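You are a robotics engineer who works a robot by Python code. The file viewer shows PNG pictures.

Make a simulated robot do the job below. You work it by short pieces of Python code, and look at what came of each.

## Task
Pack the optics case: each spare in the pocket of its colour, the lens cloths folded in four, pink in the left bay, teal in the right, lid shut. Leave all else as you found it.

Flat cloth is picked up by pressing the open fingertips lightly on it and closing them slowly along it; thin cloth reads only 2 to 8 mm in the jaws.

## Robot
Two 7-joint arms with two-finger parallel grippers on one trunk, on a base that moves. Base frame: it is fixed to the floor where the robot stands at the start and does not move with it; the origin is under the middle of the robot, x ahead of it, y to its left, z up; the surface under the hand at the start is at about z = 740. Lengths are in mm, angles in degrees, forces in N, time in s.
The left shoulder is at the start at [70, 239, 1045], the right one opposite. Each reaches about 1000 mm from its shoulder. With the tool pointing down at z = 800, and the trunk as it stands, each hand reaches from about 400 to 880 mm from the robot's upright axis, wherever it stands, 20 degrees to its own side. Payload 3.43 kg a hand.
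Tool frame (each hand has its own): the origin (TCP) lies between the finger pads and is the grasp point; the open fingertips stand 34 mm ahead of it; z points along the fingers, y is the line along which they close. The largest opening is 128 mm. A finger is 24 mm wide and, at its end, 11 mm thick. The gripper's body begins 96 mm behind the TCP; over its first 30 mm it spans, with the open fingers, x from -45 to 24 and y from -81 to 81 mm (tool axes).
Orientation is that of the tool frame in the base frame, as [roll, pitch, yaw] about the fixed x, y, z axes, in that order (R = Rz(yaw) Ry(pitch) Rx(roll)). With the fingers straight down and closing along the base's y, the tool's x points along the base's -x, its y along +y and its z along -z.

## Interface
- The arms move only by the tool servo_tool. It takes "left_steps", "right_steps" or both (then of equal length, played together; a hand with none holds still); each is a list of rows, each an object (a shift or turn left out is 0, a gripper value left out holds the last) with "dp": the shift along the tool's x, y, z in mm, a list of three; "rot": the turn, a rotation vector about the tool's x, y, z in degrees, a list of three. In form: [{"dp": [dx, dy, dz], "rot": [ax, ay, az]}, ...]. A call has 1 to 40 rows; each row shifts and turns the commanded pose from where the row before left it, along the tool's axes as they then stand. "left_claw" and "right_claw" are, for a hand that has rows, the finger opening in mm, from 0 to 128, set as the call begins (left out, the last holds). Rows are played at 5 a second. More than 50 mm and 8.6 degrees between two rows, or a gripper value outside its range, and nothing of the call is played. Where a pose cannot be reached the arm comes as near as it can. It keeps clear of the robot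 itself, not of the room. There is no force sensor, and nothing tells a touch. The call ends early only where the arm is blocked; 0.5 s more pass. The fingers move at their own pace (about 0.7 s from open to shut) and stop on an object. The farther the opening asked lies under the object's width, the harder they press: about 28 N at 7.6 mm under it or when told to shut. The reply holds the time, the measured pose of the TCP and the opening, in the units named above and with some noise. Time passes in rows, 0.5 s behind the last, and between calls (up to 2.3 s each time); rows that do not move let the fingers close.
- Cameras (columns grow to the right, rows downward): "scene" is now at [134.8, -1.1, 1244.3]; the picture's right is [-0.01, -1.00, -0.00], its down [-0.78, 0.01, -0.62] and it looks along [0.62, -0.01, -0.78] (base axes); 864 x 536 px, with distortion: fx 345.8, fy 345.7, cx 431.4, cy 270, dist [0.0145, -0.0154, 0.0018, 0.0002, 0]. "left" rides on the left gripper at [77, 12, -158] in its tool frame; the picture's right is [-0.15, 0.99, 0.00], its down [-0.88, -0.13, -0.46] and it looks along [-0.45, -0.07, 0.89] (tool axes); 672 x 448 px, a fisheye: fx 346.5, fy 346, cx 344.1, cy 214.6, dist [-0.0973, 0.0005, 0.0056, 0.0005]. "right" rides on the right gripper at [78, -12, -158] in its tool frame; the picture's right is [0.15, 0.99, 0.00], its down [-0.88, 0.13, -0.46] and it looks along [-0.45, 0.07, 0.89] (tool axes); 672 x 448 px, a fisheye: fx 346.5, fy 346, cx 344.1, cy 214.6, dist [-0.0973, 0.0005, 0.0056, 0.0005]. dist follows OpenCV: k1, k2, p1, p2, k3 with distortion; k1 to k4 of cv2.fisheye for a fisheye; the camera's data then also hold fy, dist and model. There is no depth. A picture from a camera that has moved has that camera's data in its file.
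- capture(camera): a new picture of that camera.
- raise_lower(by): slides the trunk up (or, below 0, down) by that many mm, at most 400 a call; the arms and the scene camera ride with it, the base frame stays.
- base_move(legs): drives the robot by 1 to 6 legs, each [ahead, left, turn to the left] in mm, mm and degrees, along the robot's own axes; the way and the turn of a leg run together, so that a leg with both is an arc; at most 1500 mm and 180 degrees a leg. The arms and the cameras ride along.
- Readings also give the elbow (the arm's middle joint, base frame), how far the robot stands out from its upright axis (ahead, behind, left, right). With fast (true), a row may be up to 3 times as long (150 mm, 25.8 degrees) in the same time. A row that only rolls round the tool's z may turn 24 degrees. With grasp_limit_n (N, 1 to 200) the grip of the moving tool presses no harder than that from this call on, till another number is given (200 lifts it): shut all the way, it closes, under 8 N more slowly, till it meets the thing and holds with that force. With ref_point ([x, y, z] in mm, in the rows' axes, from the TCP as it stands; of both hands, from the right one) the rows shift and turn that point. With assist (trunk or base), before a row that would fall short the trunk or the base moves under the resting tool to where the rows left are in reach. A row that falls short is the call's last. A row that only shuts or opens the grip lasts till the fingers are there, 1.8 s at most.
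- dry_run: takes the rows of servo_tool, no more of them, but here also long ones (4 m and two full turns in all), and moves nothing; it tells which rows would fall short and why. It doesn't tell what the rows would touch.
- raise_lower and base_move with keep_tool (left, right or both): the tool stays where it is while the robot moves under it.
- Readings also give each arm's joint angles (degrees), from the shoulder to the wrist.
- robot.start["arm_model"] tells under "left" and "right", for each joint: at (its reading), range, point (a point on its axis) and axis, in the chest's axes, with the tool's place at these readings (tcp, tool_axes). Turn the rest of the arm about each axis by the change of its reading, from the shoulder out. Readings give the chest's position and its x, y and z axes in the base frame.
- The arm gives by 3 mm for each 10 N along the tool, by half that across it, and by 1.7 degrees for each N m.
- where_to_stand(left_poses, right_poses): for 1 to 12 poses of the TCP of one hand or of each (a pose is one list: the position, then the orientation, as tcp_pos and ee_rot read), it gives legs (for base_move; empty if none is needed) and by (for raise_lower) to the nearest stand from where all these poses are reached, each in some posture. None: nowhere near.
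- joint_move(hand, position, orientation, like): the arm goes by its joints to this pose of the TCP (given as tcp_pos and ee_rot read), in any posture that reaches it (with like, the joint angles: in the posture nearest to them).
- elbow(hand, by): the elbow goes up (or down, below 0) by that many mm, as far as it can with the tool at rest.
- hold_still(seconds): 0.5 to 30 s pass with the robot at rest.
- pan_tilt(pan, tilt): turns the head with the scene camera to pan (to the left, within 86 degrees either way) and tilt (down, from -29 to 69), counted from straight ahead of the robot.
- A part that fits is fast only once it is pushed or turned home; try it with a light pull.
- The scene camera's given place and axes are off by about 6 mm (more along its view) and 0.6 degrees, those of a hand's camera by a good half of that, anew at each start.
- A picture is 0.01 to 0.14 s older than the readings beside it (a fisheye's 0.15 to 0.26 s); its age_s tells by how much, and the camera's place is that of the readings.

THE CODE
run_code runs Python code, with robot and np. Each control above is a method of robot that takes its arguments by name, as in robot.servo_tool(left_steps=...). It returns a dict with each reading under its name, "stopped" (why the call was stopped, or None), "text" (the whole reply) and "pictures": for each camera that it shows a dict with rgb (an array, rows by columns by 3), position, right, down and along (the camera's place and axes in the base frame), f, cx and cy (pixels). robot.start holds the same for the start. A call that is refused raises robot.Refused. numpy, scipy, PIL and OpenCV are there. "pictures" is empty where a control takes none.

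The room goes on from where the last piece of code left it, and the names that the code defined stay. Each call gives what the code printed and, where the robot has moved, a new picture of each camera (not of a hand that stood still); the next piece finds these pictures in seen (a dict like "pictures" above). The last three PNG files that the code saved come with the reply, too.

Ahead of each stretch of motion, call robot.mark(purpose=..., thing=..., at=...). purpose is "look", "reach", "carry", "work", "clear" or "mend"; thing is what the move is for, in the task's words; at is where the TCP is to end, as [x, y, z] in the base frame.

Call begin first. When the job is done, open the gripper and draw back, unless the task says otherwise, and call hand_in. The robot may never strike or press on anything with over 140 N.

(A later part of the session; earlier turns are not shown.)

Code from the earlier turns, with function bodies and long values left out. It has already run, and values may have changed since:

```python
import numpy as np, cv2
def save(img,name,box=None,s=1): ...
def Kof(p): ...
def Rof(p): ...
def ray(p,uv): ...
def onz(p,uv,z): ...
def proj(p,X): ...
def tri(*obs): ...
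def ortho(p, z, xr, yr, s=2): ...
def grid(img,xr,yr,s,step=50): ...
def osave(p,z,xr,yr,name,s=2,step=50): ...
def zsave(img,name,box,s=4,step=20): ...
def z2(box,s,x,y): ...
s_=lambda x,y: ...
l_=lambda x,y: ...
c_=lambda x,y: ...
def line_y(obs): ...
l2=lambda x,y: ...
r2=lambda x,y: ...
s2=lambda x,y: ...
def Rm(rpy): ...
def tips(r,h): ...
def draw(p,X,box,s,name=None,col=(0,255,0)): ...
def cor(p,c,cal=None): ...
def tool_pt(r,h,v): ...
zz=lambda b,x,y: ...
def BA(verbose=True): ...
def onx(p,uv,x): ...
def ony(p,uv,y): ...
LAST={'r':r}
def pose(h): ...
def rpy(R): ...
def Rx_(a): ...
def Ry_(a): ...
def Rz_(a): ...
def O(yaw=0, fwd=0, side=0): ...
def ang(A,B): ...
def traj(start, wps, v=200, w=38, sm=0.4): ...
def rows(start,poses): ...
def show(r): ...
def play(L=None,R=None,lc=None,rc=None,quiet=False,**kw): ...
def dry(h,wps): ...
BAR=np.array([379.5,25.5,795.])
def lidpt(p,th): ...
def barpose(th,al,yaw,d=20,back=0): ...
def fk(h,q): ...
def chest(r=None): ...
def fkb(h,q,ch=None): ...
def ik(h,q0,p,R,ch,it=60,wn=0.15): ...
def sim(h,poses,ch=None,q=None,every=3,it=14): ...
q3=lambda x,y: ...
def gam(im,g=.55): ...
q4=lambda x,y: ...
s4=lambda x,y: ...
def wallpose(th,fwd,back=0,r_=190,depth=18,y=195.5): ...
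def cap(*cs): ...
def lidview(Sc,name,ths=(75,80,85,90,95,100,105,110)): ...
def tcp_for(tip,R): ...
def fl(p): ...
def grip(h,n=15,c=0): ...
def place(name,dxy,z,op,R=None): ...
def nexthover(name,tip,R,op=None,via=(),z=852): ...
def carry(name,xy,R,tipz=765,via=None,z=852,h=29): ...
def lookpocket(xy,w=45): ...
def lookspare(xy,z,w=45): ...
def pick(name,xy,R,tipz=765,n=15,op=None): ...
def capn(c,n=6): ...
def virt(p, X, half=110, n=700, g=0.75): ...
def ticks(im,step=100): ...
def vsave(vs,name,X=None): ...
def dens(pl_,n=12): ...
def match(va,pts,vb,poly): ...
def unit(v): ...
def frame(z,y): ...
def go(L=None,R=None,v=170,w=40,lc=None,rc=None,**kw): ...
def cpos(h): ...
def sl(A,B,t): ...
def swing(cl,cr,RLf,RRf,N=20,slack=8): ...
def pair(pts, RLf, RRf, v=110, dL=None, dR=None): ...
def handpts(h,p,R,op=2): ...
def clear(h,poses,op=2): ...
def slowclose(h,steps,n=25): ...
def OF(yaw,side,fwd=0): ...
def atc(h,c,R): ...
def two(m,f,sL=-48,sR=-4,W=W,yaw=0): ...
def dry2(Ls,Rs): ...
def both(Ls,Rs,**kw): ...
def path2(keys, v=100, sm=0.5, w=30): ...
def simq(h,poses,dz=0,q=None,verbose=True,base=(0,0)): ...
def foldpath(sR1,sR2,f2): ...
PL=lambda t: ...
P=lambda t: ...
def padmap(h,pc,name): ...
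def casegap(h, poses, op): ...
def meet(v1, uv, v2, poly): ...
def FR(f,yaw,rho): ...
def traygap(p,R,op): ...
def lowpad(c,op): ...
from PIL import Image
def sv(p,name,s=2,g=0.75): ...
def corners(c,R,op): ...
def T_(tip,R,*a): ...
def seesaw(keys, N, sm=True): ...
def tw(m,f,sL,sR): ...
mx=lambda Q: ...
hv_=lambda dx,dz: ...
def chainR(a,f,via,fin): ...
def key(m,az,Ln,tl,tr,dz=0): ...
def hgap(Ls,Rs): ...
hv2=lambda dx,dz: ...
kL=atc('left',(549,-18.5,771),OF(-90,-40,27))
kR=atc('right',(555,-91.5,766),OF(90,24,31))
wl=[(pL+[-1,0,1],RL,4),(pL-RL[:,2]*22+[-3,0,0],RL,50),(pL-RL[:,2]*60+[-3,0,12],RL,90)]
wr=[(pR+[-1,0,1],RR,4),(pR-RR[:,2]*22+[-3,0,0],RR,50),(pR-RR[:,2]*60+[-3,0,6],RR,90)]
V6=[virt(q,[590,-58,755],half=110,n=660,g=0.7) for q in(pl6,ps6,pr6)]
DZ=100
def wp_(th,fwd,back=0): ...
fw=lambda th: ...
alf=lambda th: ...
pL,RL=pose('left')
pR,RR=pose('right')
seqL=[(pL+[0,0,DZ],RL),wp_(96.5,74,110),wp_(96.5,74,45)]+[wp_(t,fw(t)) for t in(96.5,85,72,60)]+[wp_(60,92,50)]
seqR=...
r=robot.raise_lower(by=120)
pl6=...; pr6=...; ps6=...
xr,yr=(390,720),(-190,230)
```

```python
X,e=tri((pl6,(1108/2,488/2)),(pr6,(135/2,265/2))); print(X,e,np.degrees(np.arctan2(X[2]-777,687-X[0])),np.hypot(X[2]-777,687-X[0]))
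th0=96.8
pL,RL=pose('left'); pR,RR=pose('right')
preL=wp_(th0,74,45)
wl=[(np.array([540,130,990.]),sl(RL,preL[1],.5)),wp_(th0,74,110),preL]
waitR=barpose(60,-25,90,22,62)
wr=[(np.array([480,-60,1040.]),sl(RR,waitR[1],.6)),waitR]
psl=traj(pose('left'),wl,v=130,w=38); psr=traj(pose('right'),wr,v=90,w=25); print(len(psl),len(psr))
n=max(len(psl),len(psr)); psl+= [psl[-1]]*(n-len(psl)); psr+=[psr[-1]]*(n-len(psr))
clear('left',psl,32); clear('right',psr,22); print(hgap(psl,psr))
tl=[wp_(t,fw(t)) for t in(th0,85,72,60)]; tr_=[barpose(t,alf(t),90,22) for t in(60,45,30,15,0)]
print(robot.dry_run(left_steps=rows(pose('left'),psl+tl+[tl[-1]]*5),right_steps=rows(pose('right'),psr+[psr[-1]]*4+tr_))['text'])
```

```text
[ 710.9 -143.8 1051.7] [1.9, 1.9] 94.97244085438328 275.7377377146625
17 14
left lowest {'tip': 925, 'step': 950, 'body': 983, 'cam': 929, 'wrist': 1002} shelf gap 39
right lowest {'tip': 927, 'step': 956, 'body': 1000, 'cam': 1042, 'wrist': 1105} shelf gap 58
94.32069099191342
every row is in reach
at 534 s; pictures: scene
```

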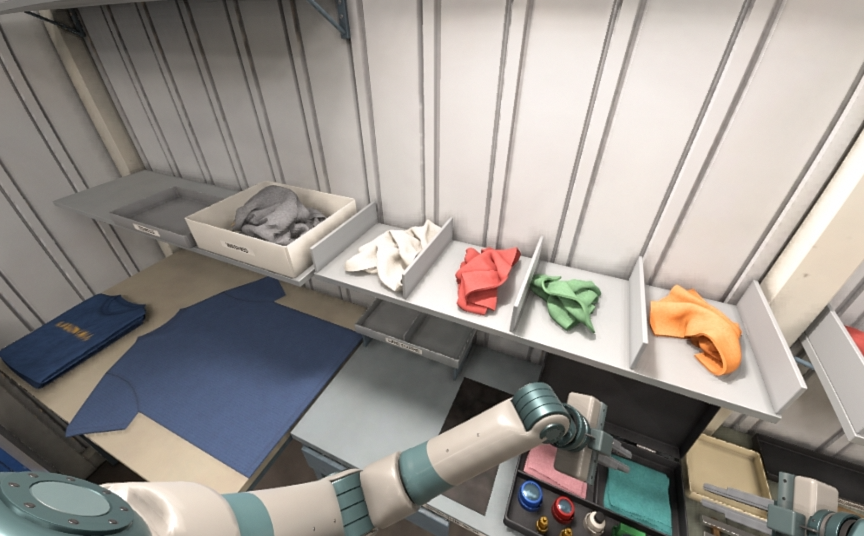

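```python
th0=95.8
robot.mark(purpose="reach",thing="lid",at=fl(wp_(th0,74)[0]))
r=play(L=psl,R=psr,lc=32,rc=22)
for _ in range(2): pl6=capn('left',6); pr6=capn('right',6); ps6=capn('scene',6)
rim=[lidpt([687-r_,197.3,774.5+d_],th0) for r_ in(150,170,190,210,230) for d_ in(0,)]
Xw=lidpt([497,197.3,774.5],th0)
vsave([virt(pl6,Xw,half=60,n=660,g=.5),virt(pr6,Xw,half=80,n=660,g=.5),virt(ps6,Xw+[0,0,-60],half=100,n=660,g=.5)],'v.png',rim+[lidpt([687-r_,197.3,774.5],th0) for r_ in(50,100,281)])
```

```text
left [646.8, 198.6, 985.7] [-179.1, 74.2, -179.0] open 31.6 q [9.7, -6.5, -27.6, 93.9, -44.4, -41.6, 43.5] elb [121.2, 356.1, 993.1]
right [472.5, 25.0, 1090.2] [-114.8, -0.1, -90.0] open 22.4 q [44.1, 39.8, -86.4, 141.0, -19.2, -99.5, -6.4] elb [266.7, -310.5, 1158.5]
t 538.5 base [-45.5, 176.7, -0.1] chest [-43.1, 180.7, 1406.1] stopped None
at 539 s; pictures: scene, right, left, v.png
```

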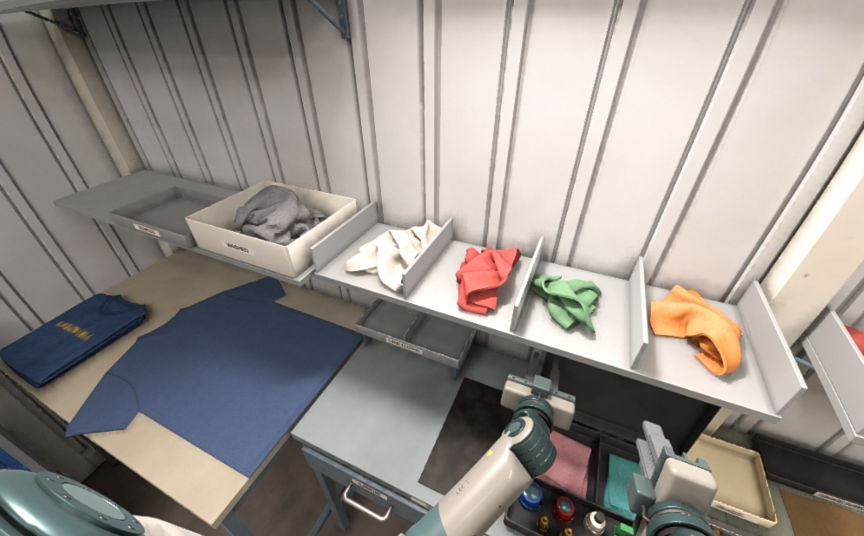

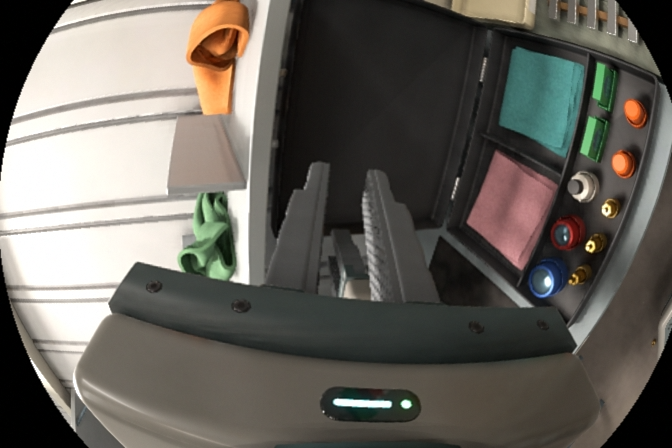

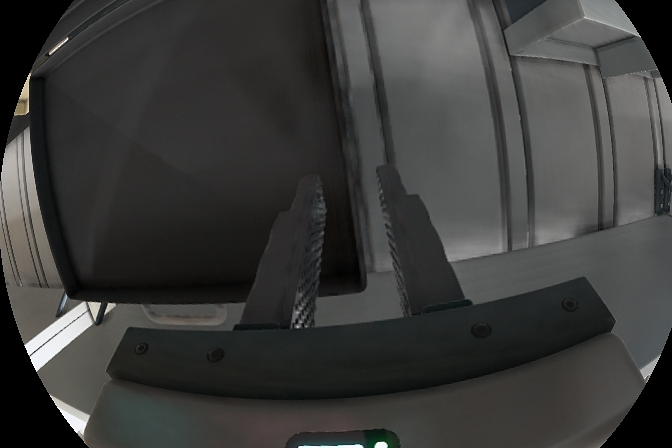

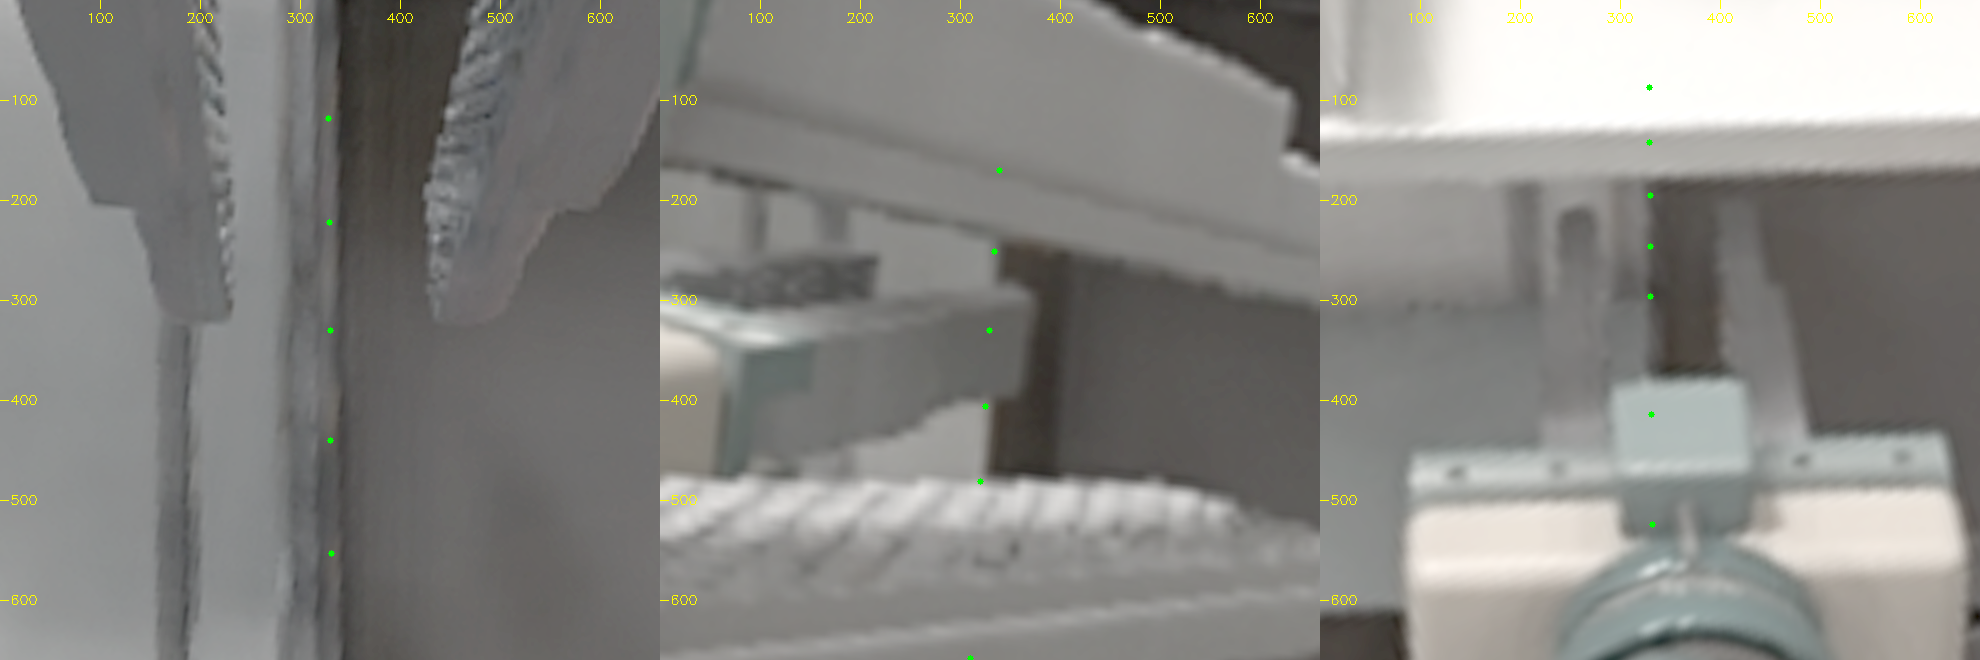

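```python
Image.fromarray(gam(ortho(pr6,760,(395,700),(-165,215),3),.6)).save('contents.png')
th0=96.2
r=go(L=[wp_(th0,74)],v=70)
r=grip('left',7); print('open',r['left_opening'],r['left_tcp_pos'])
if 1.0<r['left_opening']<8:
    robot.mark(purpose="work",thing="lid",at=fl(wp_(60,92)[0]))
    N=14; ths=[th0+(60-th0)*(.5*u+.5*(3*u*u-2*u**3)) for u in np.arange(1,N+1)/N]
    r=play(L=[wp_(t,fw(t)) for t in ths])
    for _ in range(2): pl6=capn('left',4); pr6=capn('right',6); ps6=capn('scene',8)
    Xb=lidpt(BAR,60); bar=[lidpt([379.5,y,795],60) for y in(-19.5,3,25.5,48,70.5)]+[lidpt([406,y,z],60) for y in(-60,110) for z in(774.5,808)]
    vsave([virt(pr6,Xb,half=70,n=900,g=.6),virt(ps6,Xb,half=100,n=900,g=.6)],'v.png',bar)
```

```text
left [689.9, 196.2, 973.9] [179.6, 73.7, 179.7] open 31.6 q [14.8, -7.9, -25.6, 85.0, -44.6, -38.5, 45.1] elb [157.8, 348.1, 1005.0]
right [472.8, 25.2, 1090.1] [-114.8, -0.1, -90.0] open 22.4 q [44.1, 39.8, -86.4, 141.0, -19.2, -99.5, -6.4] elb [266.7, -310.5, 1158.5]
t 540.1 base [-45.5, 176.7, -0.1] chest [-42.7, 180.9, 1406.1] stopped None
open 3.9 [689.7, 197.8, 973.9]
left [571.8, 197.2, 945.6] [-1.7, 87.9, -1.6] open 4.0 q [0.5, -2.5, -33.3, 87.0, -97.7, -33.8, 95.7] elb [54.3, 382.2, 975.6]
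right [473.0, 27.0, 1089.4] [-114.9, 0.0, -90.1] open 22.4 q [44.1, 39.9, -86.4, 140.9, -19.2, -99.4, -6.4] elb [266.7, -310.5, 1158.5]
t 545.2 base [-45.5, 176.7, -0.1] chest [-43.0, 181.1, 1404.0] stopped None
at 545 s; pictures: scene, left, contents.png, v.png
```

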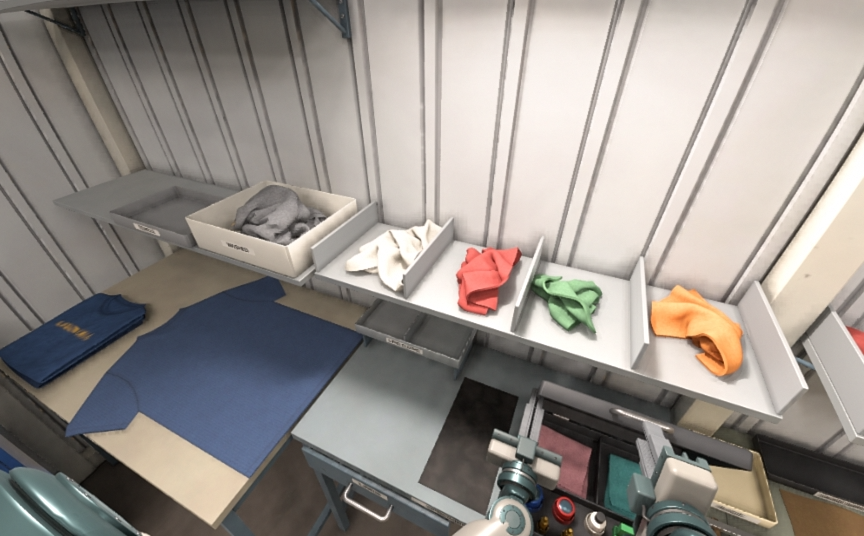

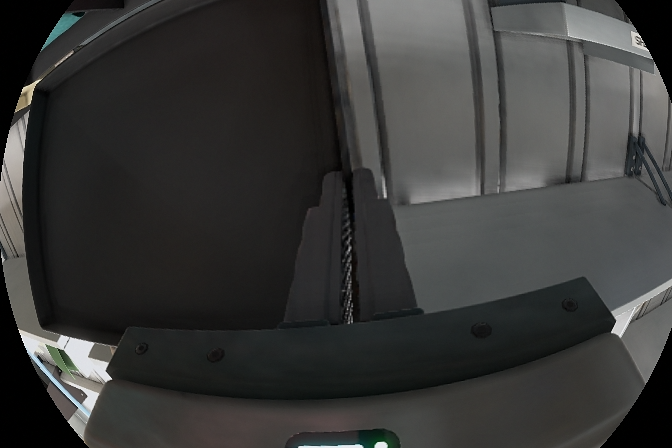

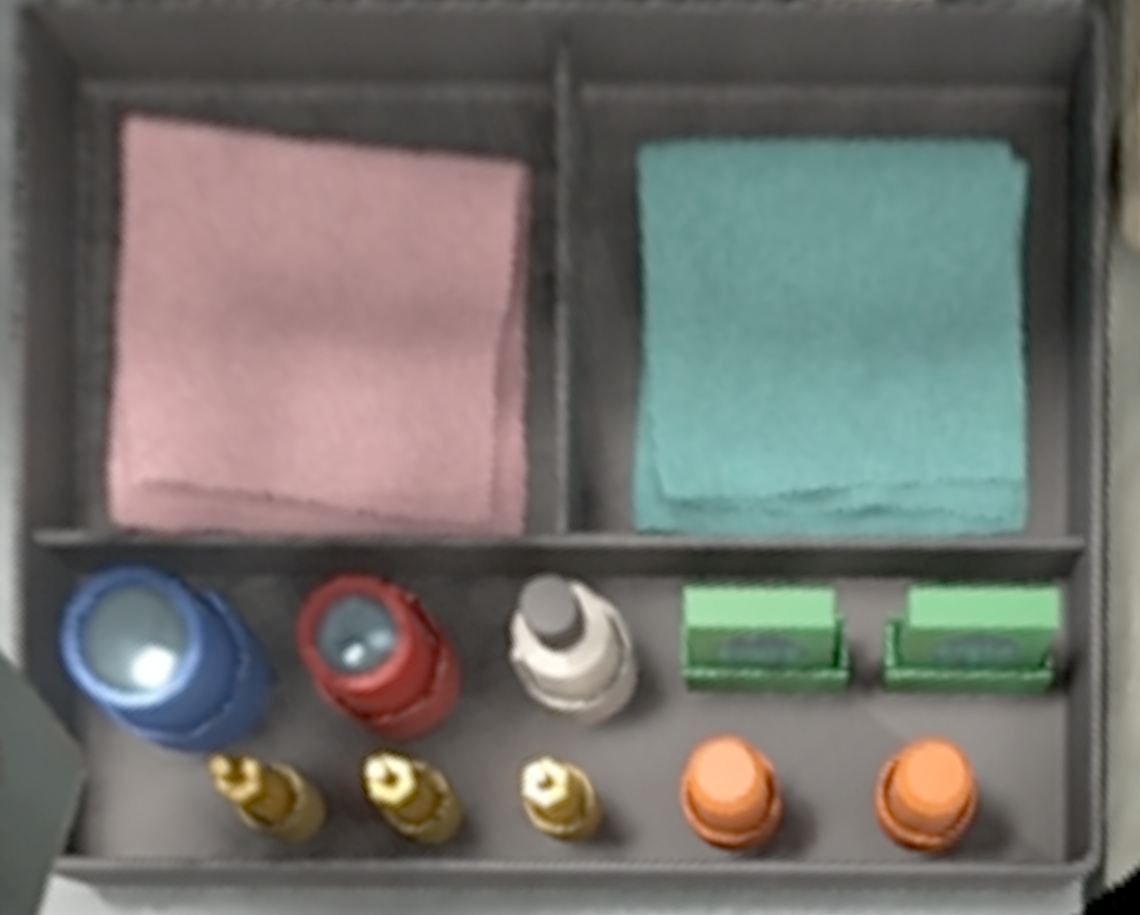

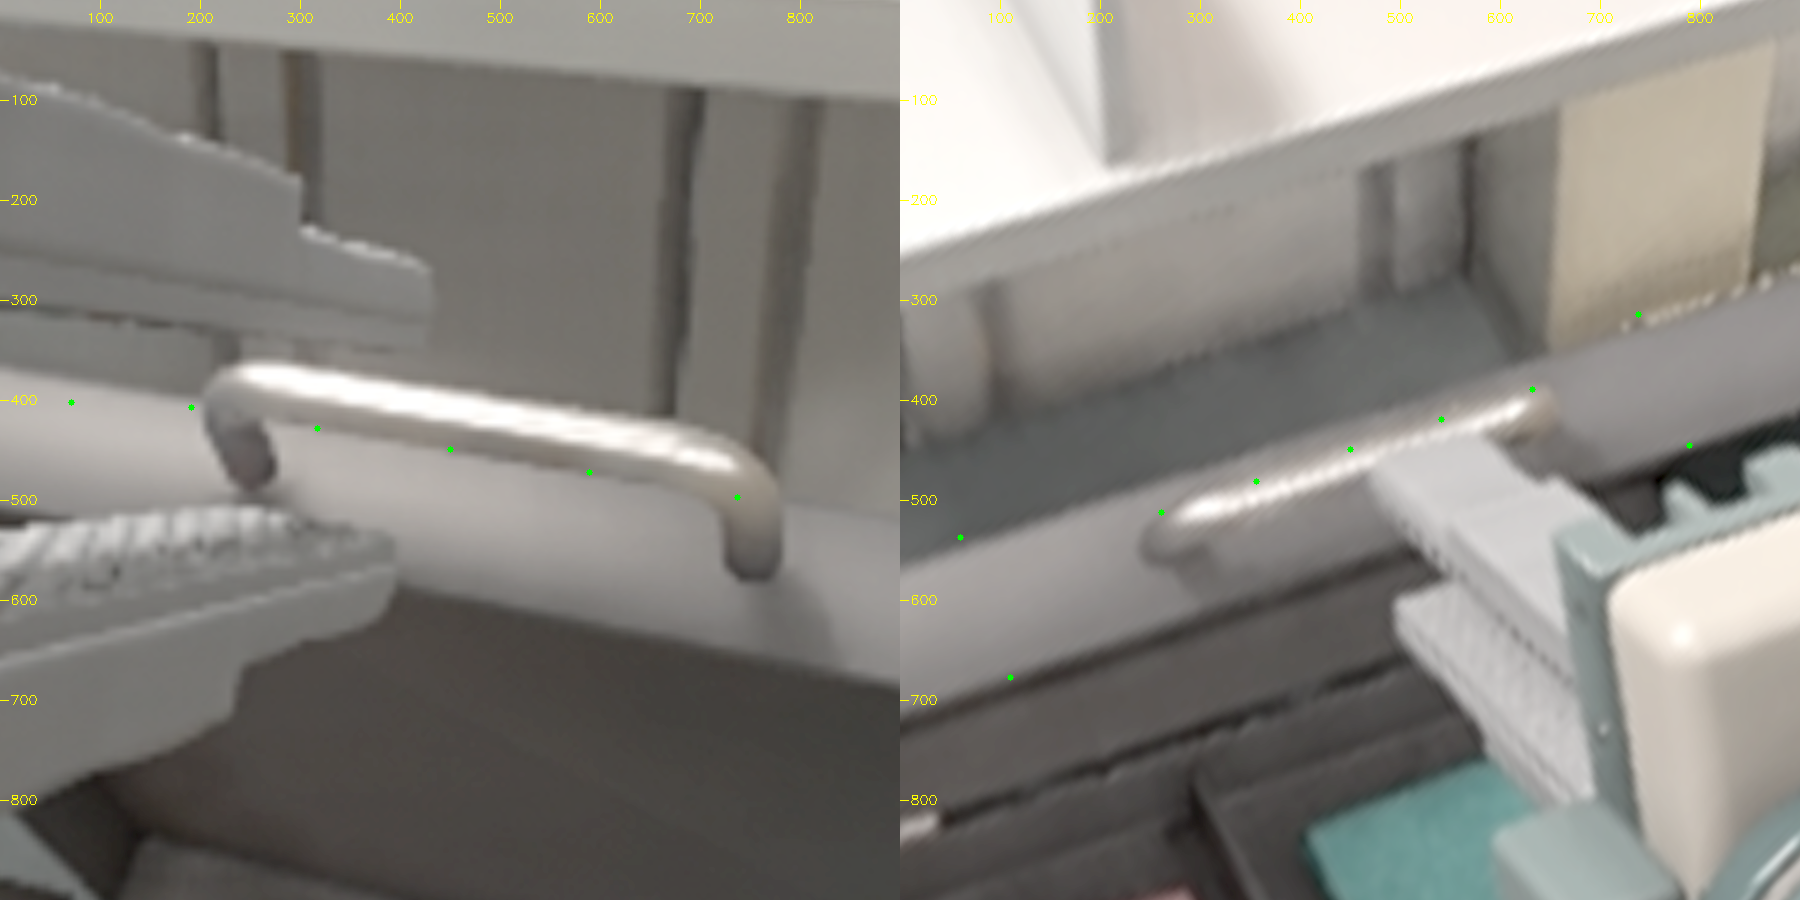

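```python
va,vb=virt(pr6,Xb,half=70,n=900,g=.6),virt(ps6,Xb,half=100,n=900,g=.6)
for A_,B_ in [((228,395),(262,535)),((755,480),(640,405))]:
    X,e=tri((va,A_),(vb,B_)); print(X,e,np.hypot(687-X[0],X[2]-777),np.degrees(np.arctan2(X[2]-777,687-X[0]))-3.35)
Xm,e=meet(va,(470,421),vb,[(280,522),(620,410)]); p,R=pose('right'); print(Xm,e,((Xm-p)@R).round(1),((Xb-p)@R).round(1),Xb)
print(proj(va,[p+R@np.array([12,s*11.2,34]) for s in(-1,1)]), proj(vb,[p+R@np.array([x,s*(22.2),34]) for s in(-1,1) for x in (-12,12)]))
```

```text
[ 550.3   68.7 1050.1] [5.2, 5.2] 305.4021938362591 60.05977861828268
[ 543.9  -20.3 1055.7] [3.0, 3.0] 313.29107871115644 59.47152708467992
[ 533.5   17.  1065.9] 1.5 [ 9.9 -4.2 64.8] [ 1.4  1.7 84.4] [ 548.8   25.5 1052.3]
[[420.2 366.8]
 [394.7 544.6]] [[460.3 452.3]
 [566.2 417.1]
 [495.7 638.7]
 [598.5 602.9]]
at 545 s; pictures: none, as the robot has not moved
```

```python
gp,gR=barpose(60,-25,90,21); gp=gp+np.array([0,0,1.5])
robot.mark(purpose="reach",thing="lid handle",at=fl(gp))
r=go(R=[(gp-gR[:,2]*15,gR,80),(gp,gR,40)])
pr6=capn('right',6); v1=virt(pr6,Xb,half=45,n=700,g=.6)
r=grip('right',7); print(r['right_opening'],r['right_tcp_pos'],r['left_opening'])
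pr6=capn('right',6); vsave([v1,virt(pr6,Xb,half=45,n=700,g=.6)],'v.png')
```

```text
left [571.4, 197.2, 945.2] [-2.6, 87.9, -2.4] open 3.9 q [0.4, -2.5, -33.4, 86.9, -97.8, -33.9, 95.8] elb [52.8, 382.3, 980.3]
right [528.2, 26.8, 1061.2] [-114.9, 0.0, -90.0] open 22.4 q [45.8, 40.0, -85.1, 130.6, -16.3, -89.3, -3.9] elb [272.9, -310.6, 1163.7]
t 547.5 base [-45.5, 176.7, -0.1] chest [-43.1, 180.9, 1404.3] stopped None
10.0 [530.4, 25.0, 1060.0] 3.9
at 549 s; pictures: scene, right, v.png
```

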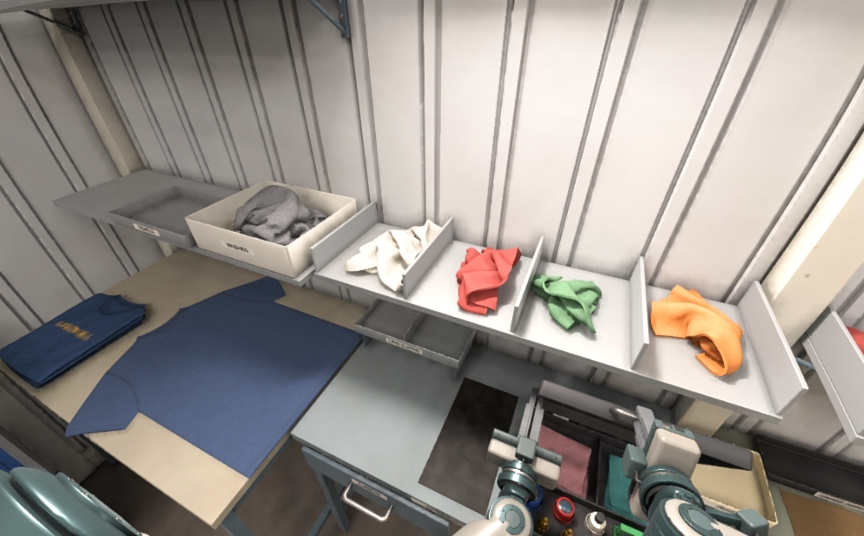

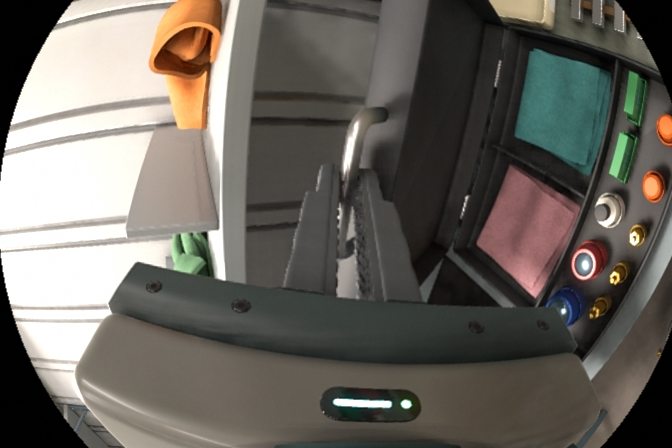

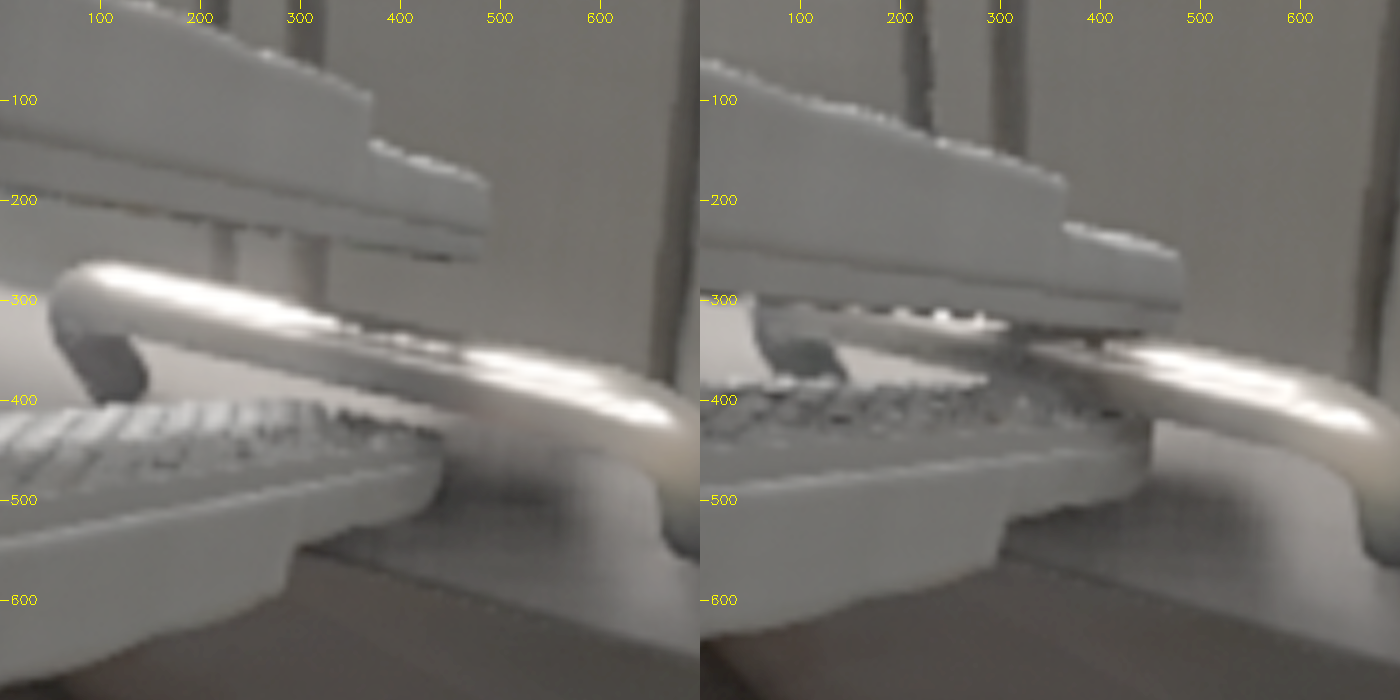

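```python
pL,RL=pose('left')
wl=[(pL+[-1,0,0],RL,3),(pL+[-42,3,0],RL,80),(pL+[-75,70,5],RL,140),(np.array([465,375,965.]),O(0,80),140)]
psl=traj(pose('left'),wl,v=140)
N=21; ths=[60+(-0.1-60)*(.25*u+.75*(3*u*u-2*u**3)) for u in np.arange(1,N+1)/N]
arc=[barpose(t,alf(max(t,0)),90,21.5) for t in ths]
k0=next(i for i,(p,R) in enumerate(psl) if p[1]>255); print(len(psl),k0)
print(robot.dry_run(left_steps=rows(pose('left'),psl))['text'],robot.dry_run(right_steps=rows(pose('right'),arc))['text'])
robot.mark(purpose="clear",thing="lid",at=fl(wl[-1][0]))
r=play(L=psl,lc=30,quiet=True); print(r['left_tcp_pos'],r['right_opening'],r['stopped'])
if not r['stopped'] and 8<r['right_opening']<12:
    robot.mark(purpose="work",thing="lid",at=fl(arc[-1][0]))
    r=play(R=arc)
    for _ in range(2): pl6=capn('left',6); pr6=capn('right',6); ps6=capn('scene',6)
    Xf=[406,25,775]
    vsave([virt(pr6,[406,-20,778],half=90,n=900,g=.55),virt(pl6,[480,198,778],half=110,n=900,g=.55)],'v.png')
```

```text
13 7
every row is in reach every row is in reach
[465.9, 375.1, 964.0] 9.9 None
left [464.2, 376.1, 963.9] [179.7, 80.3, 179.6] open 29.9 q [-16.0, 19.4, -25.9, 118.7, -54.9, -34.8, 65.6] elb [-60.3, 545.8, 1002.7]
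right [359.9, 24.8, 808.1] [-124.6, -0.5, -89.6] open 9.9 q [23.4, 36.6, -98.6, 111.6, -37.3, -81.8, 14.2] elb [162.5, -287.8, 1073.4]
t 557.5 base [-45.5, 176.7, -0.1] chest [-44.8, 180.7, 1404.8] stopped None
at 558 s; pictures: scene, right, left, v.png
```

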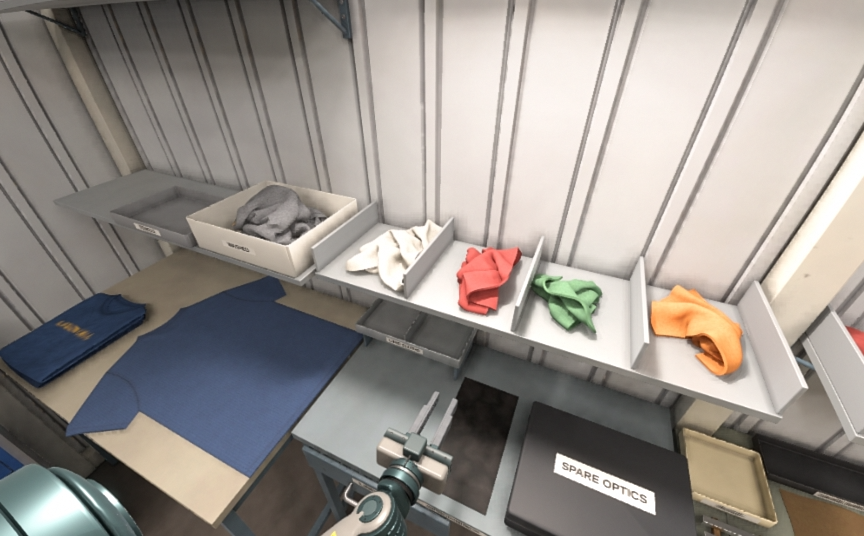

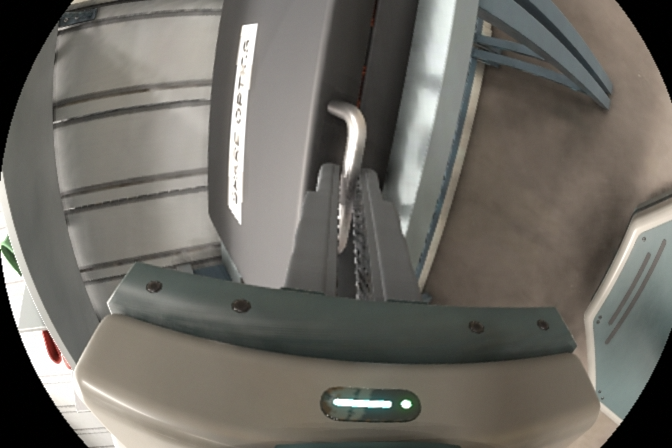

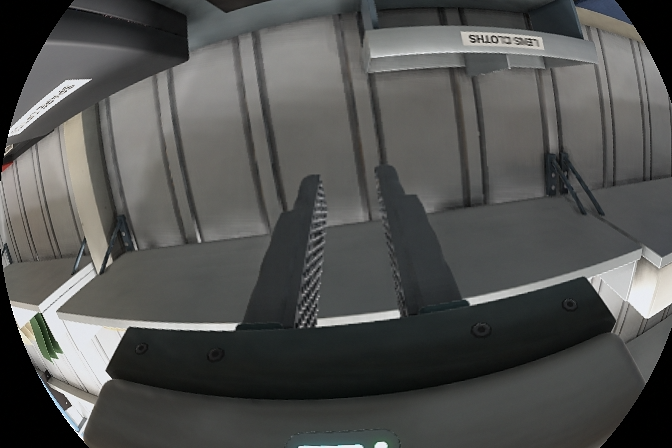

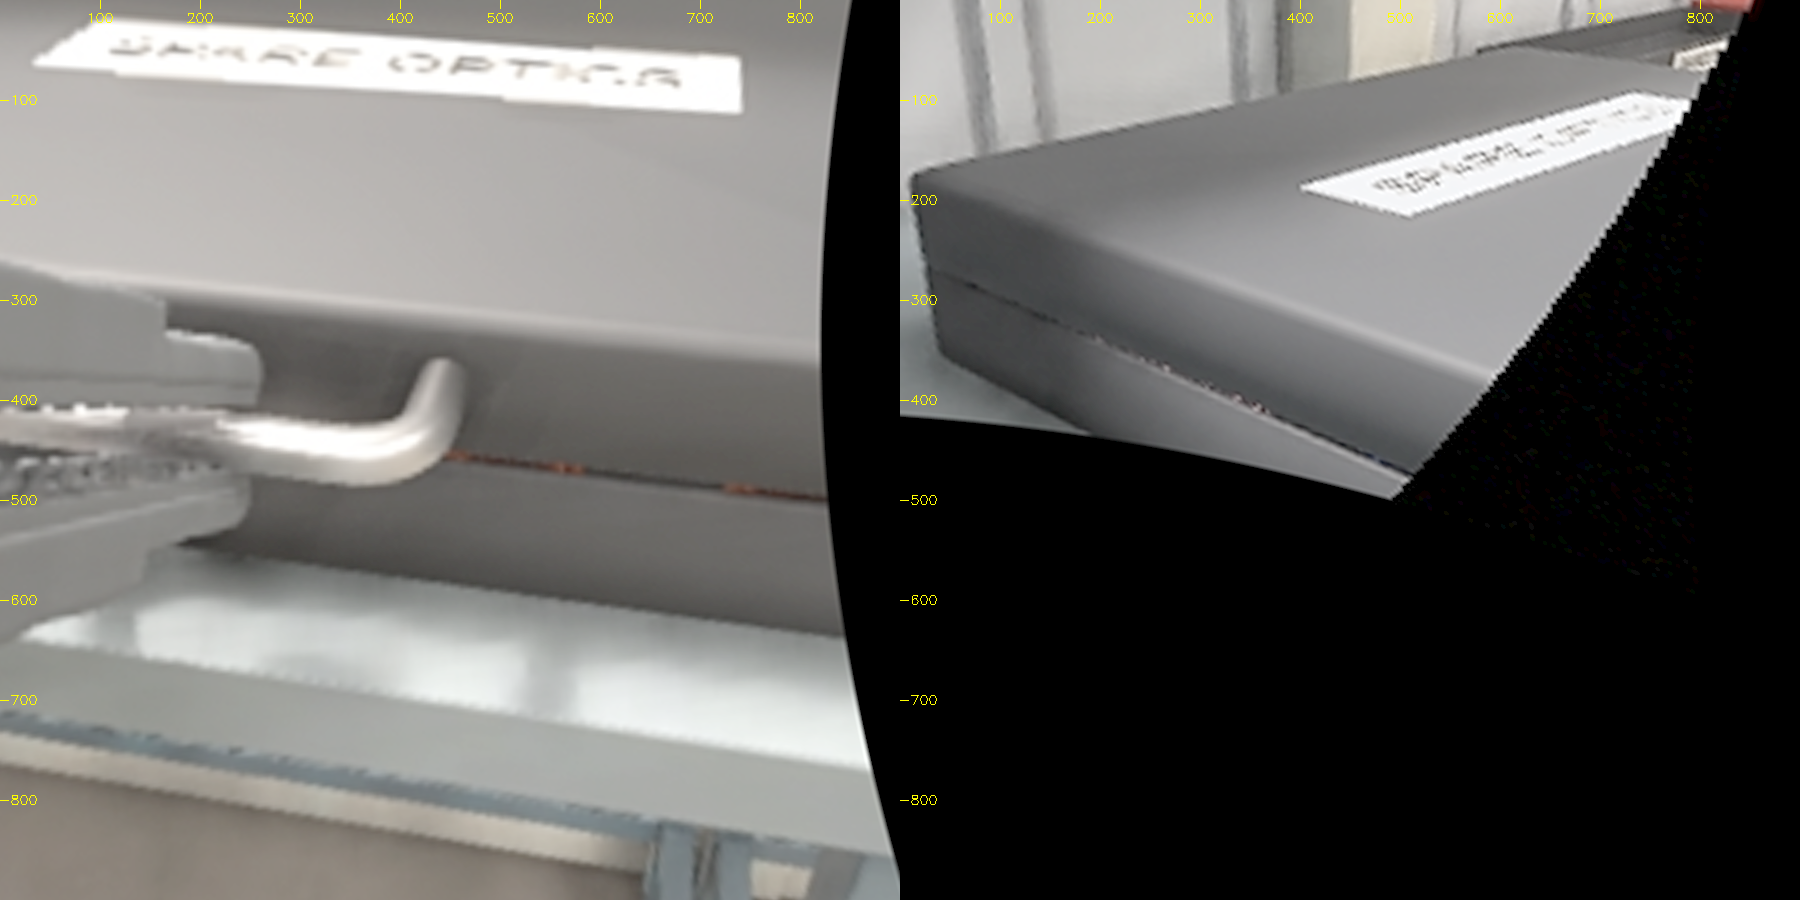

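```python
p,R=pose('right')
r=play(R=[(p+[0,0,-2],R),(p+[0,0,-3.5],R)])
pr6=capn('right',8); pl6=capn('left',8)
vsave([virt(pr6,[406,-40,778],half=60,n=900,g=.55),virt(pl6,[520,198,778],half=80,n=900,g=.55)],'v.png')
```

```text
left [463.7, 375.9, 964.2] [179.8, 80.4, 179.7] open 29.9 q [-16.0, 19.3, -25.9, 118.7, -54.9, -34.8, 65.6] elb [-60.3, 545.8, 1002.7]
right [359.1, 23.7, 806.4] [-124.6, -0.5, -89.6] open 9.9 q [23.3, 36.6, -98.5, 111.2, -37.4, -81.5, 14.4] elb [160.2, -286.5, 1069.9]
t 558.2 base [-45.6, 176.7, -0.1] chest [-46.0, 180.8, 1404.1] stopped None
at 558 s; pictures: scene, v.png
```

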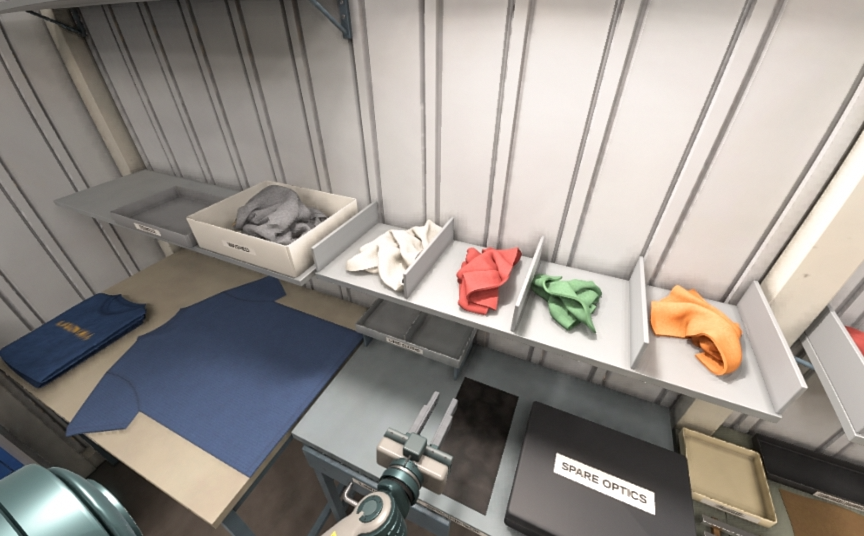

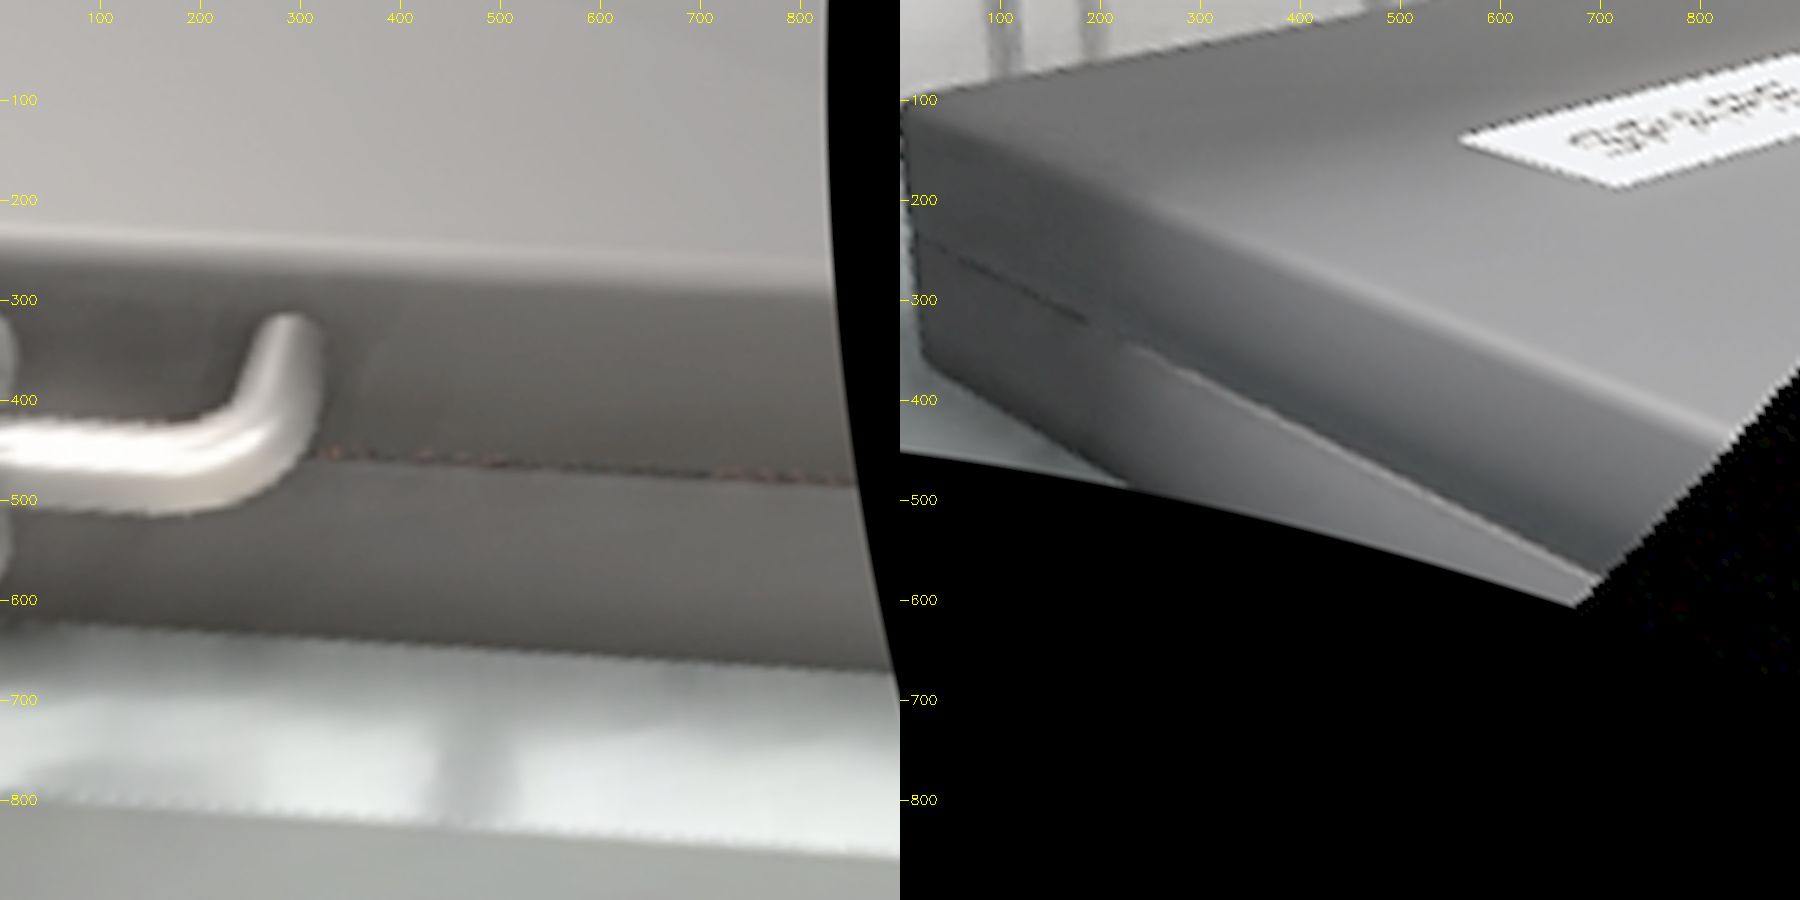

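```python
p,R=pose('right')
wr=[(p+[0,0,1.2],R,3),(p-R[:,2]*32+[0,0,1.5],R,60),(p-R[:,2]*75+[0,-15,45],R,110)]
robot.mark(purpose="clear",thing="lid handle",at=fl(wr[-1][0]))
r=go(R=wr,rc=24)
for _ in range(2): pr6=capn('right',8); pl6=capn('left',8); ps6=capn('scene',8)
vsave([virt(pr6,[406,-20,778],half=110,n=900,g=.55),virt(pl6,[520,198,778],half=80,n=900,g=.55)],'v.png')
sv(ps6,'s.png',2,.8)
```

```text
left [464.1, 375.7, 964.0] [179.6, 80.3, 179.6] open 29.9 q [-16.0, 19.3, -25.8, 118.5, -55.1, -34.7, 65.8] elb [-60.4, 548.3, 1003.5]
right [300.8, 9.7, 889.8] [-124.8, -0.3, -89.9] open 23.9 q [20.9, 41.9, -100.9, 129.2, -41.4, -92.9, 7.7] elb [140.1, -320.6, 1086.1]
t 562.0 base [-45.5, 176.7, -0.1] chest [-45.9, 180.9, 1405.3] stopped None
at 562 s; pictures: scene, right, v.png, s.png
```

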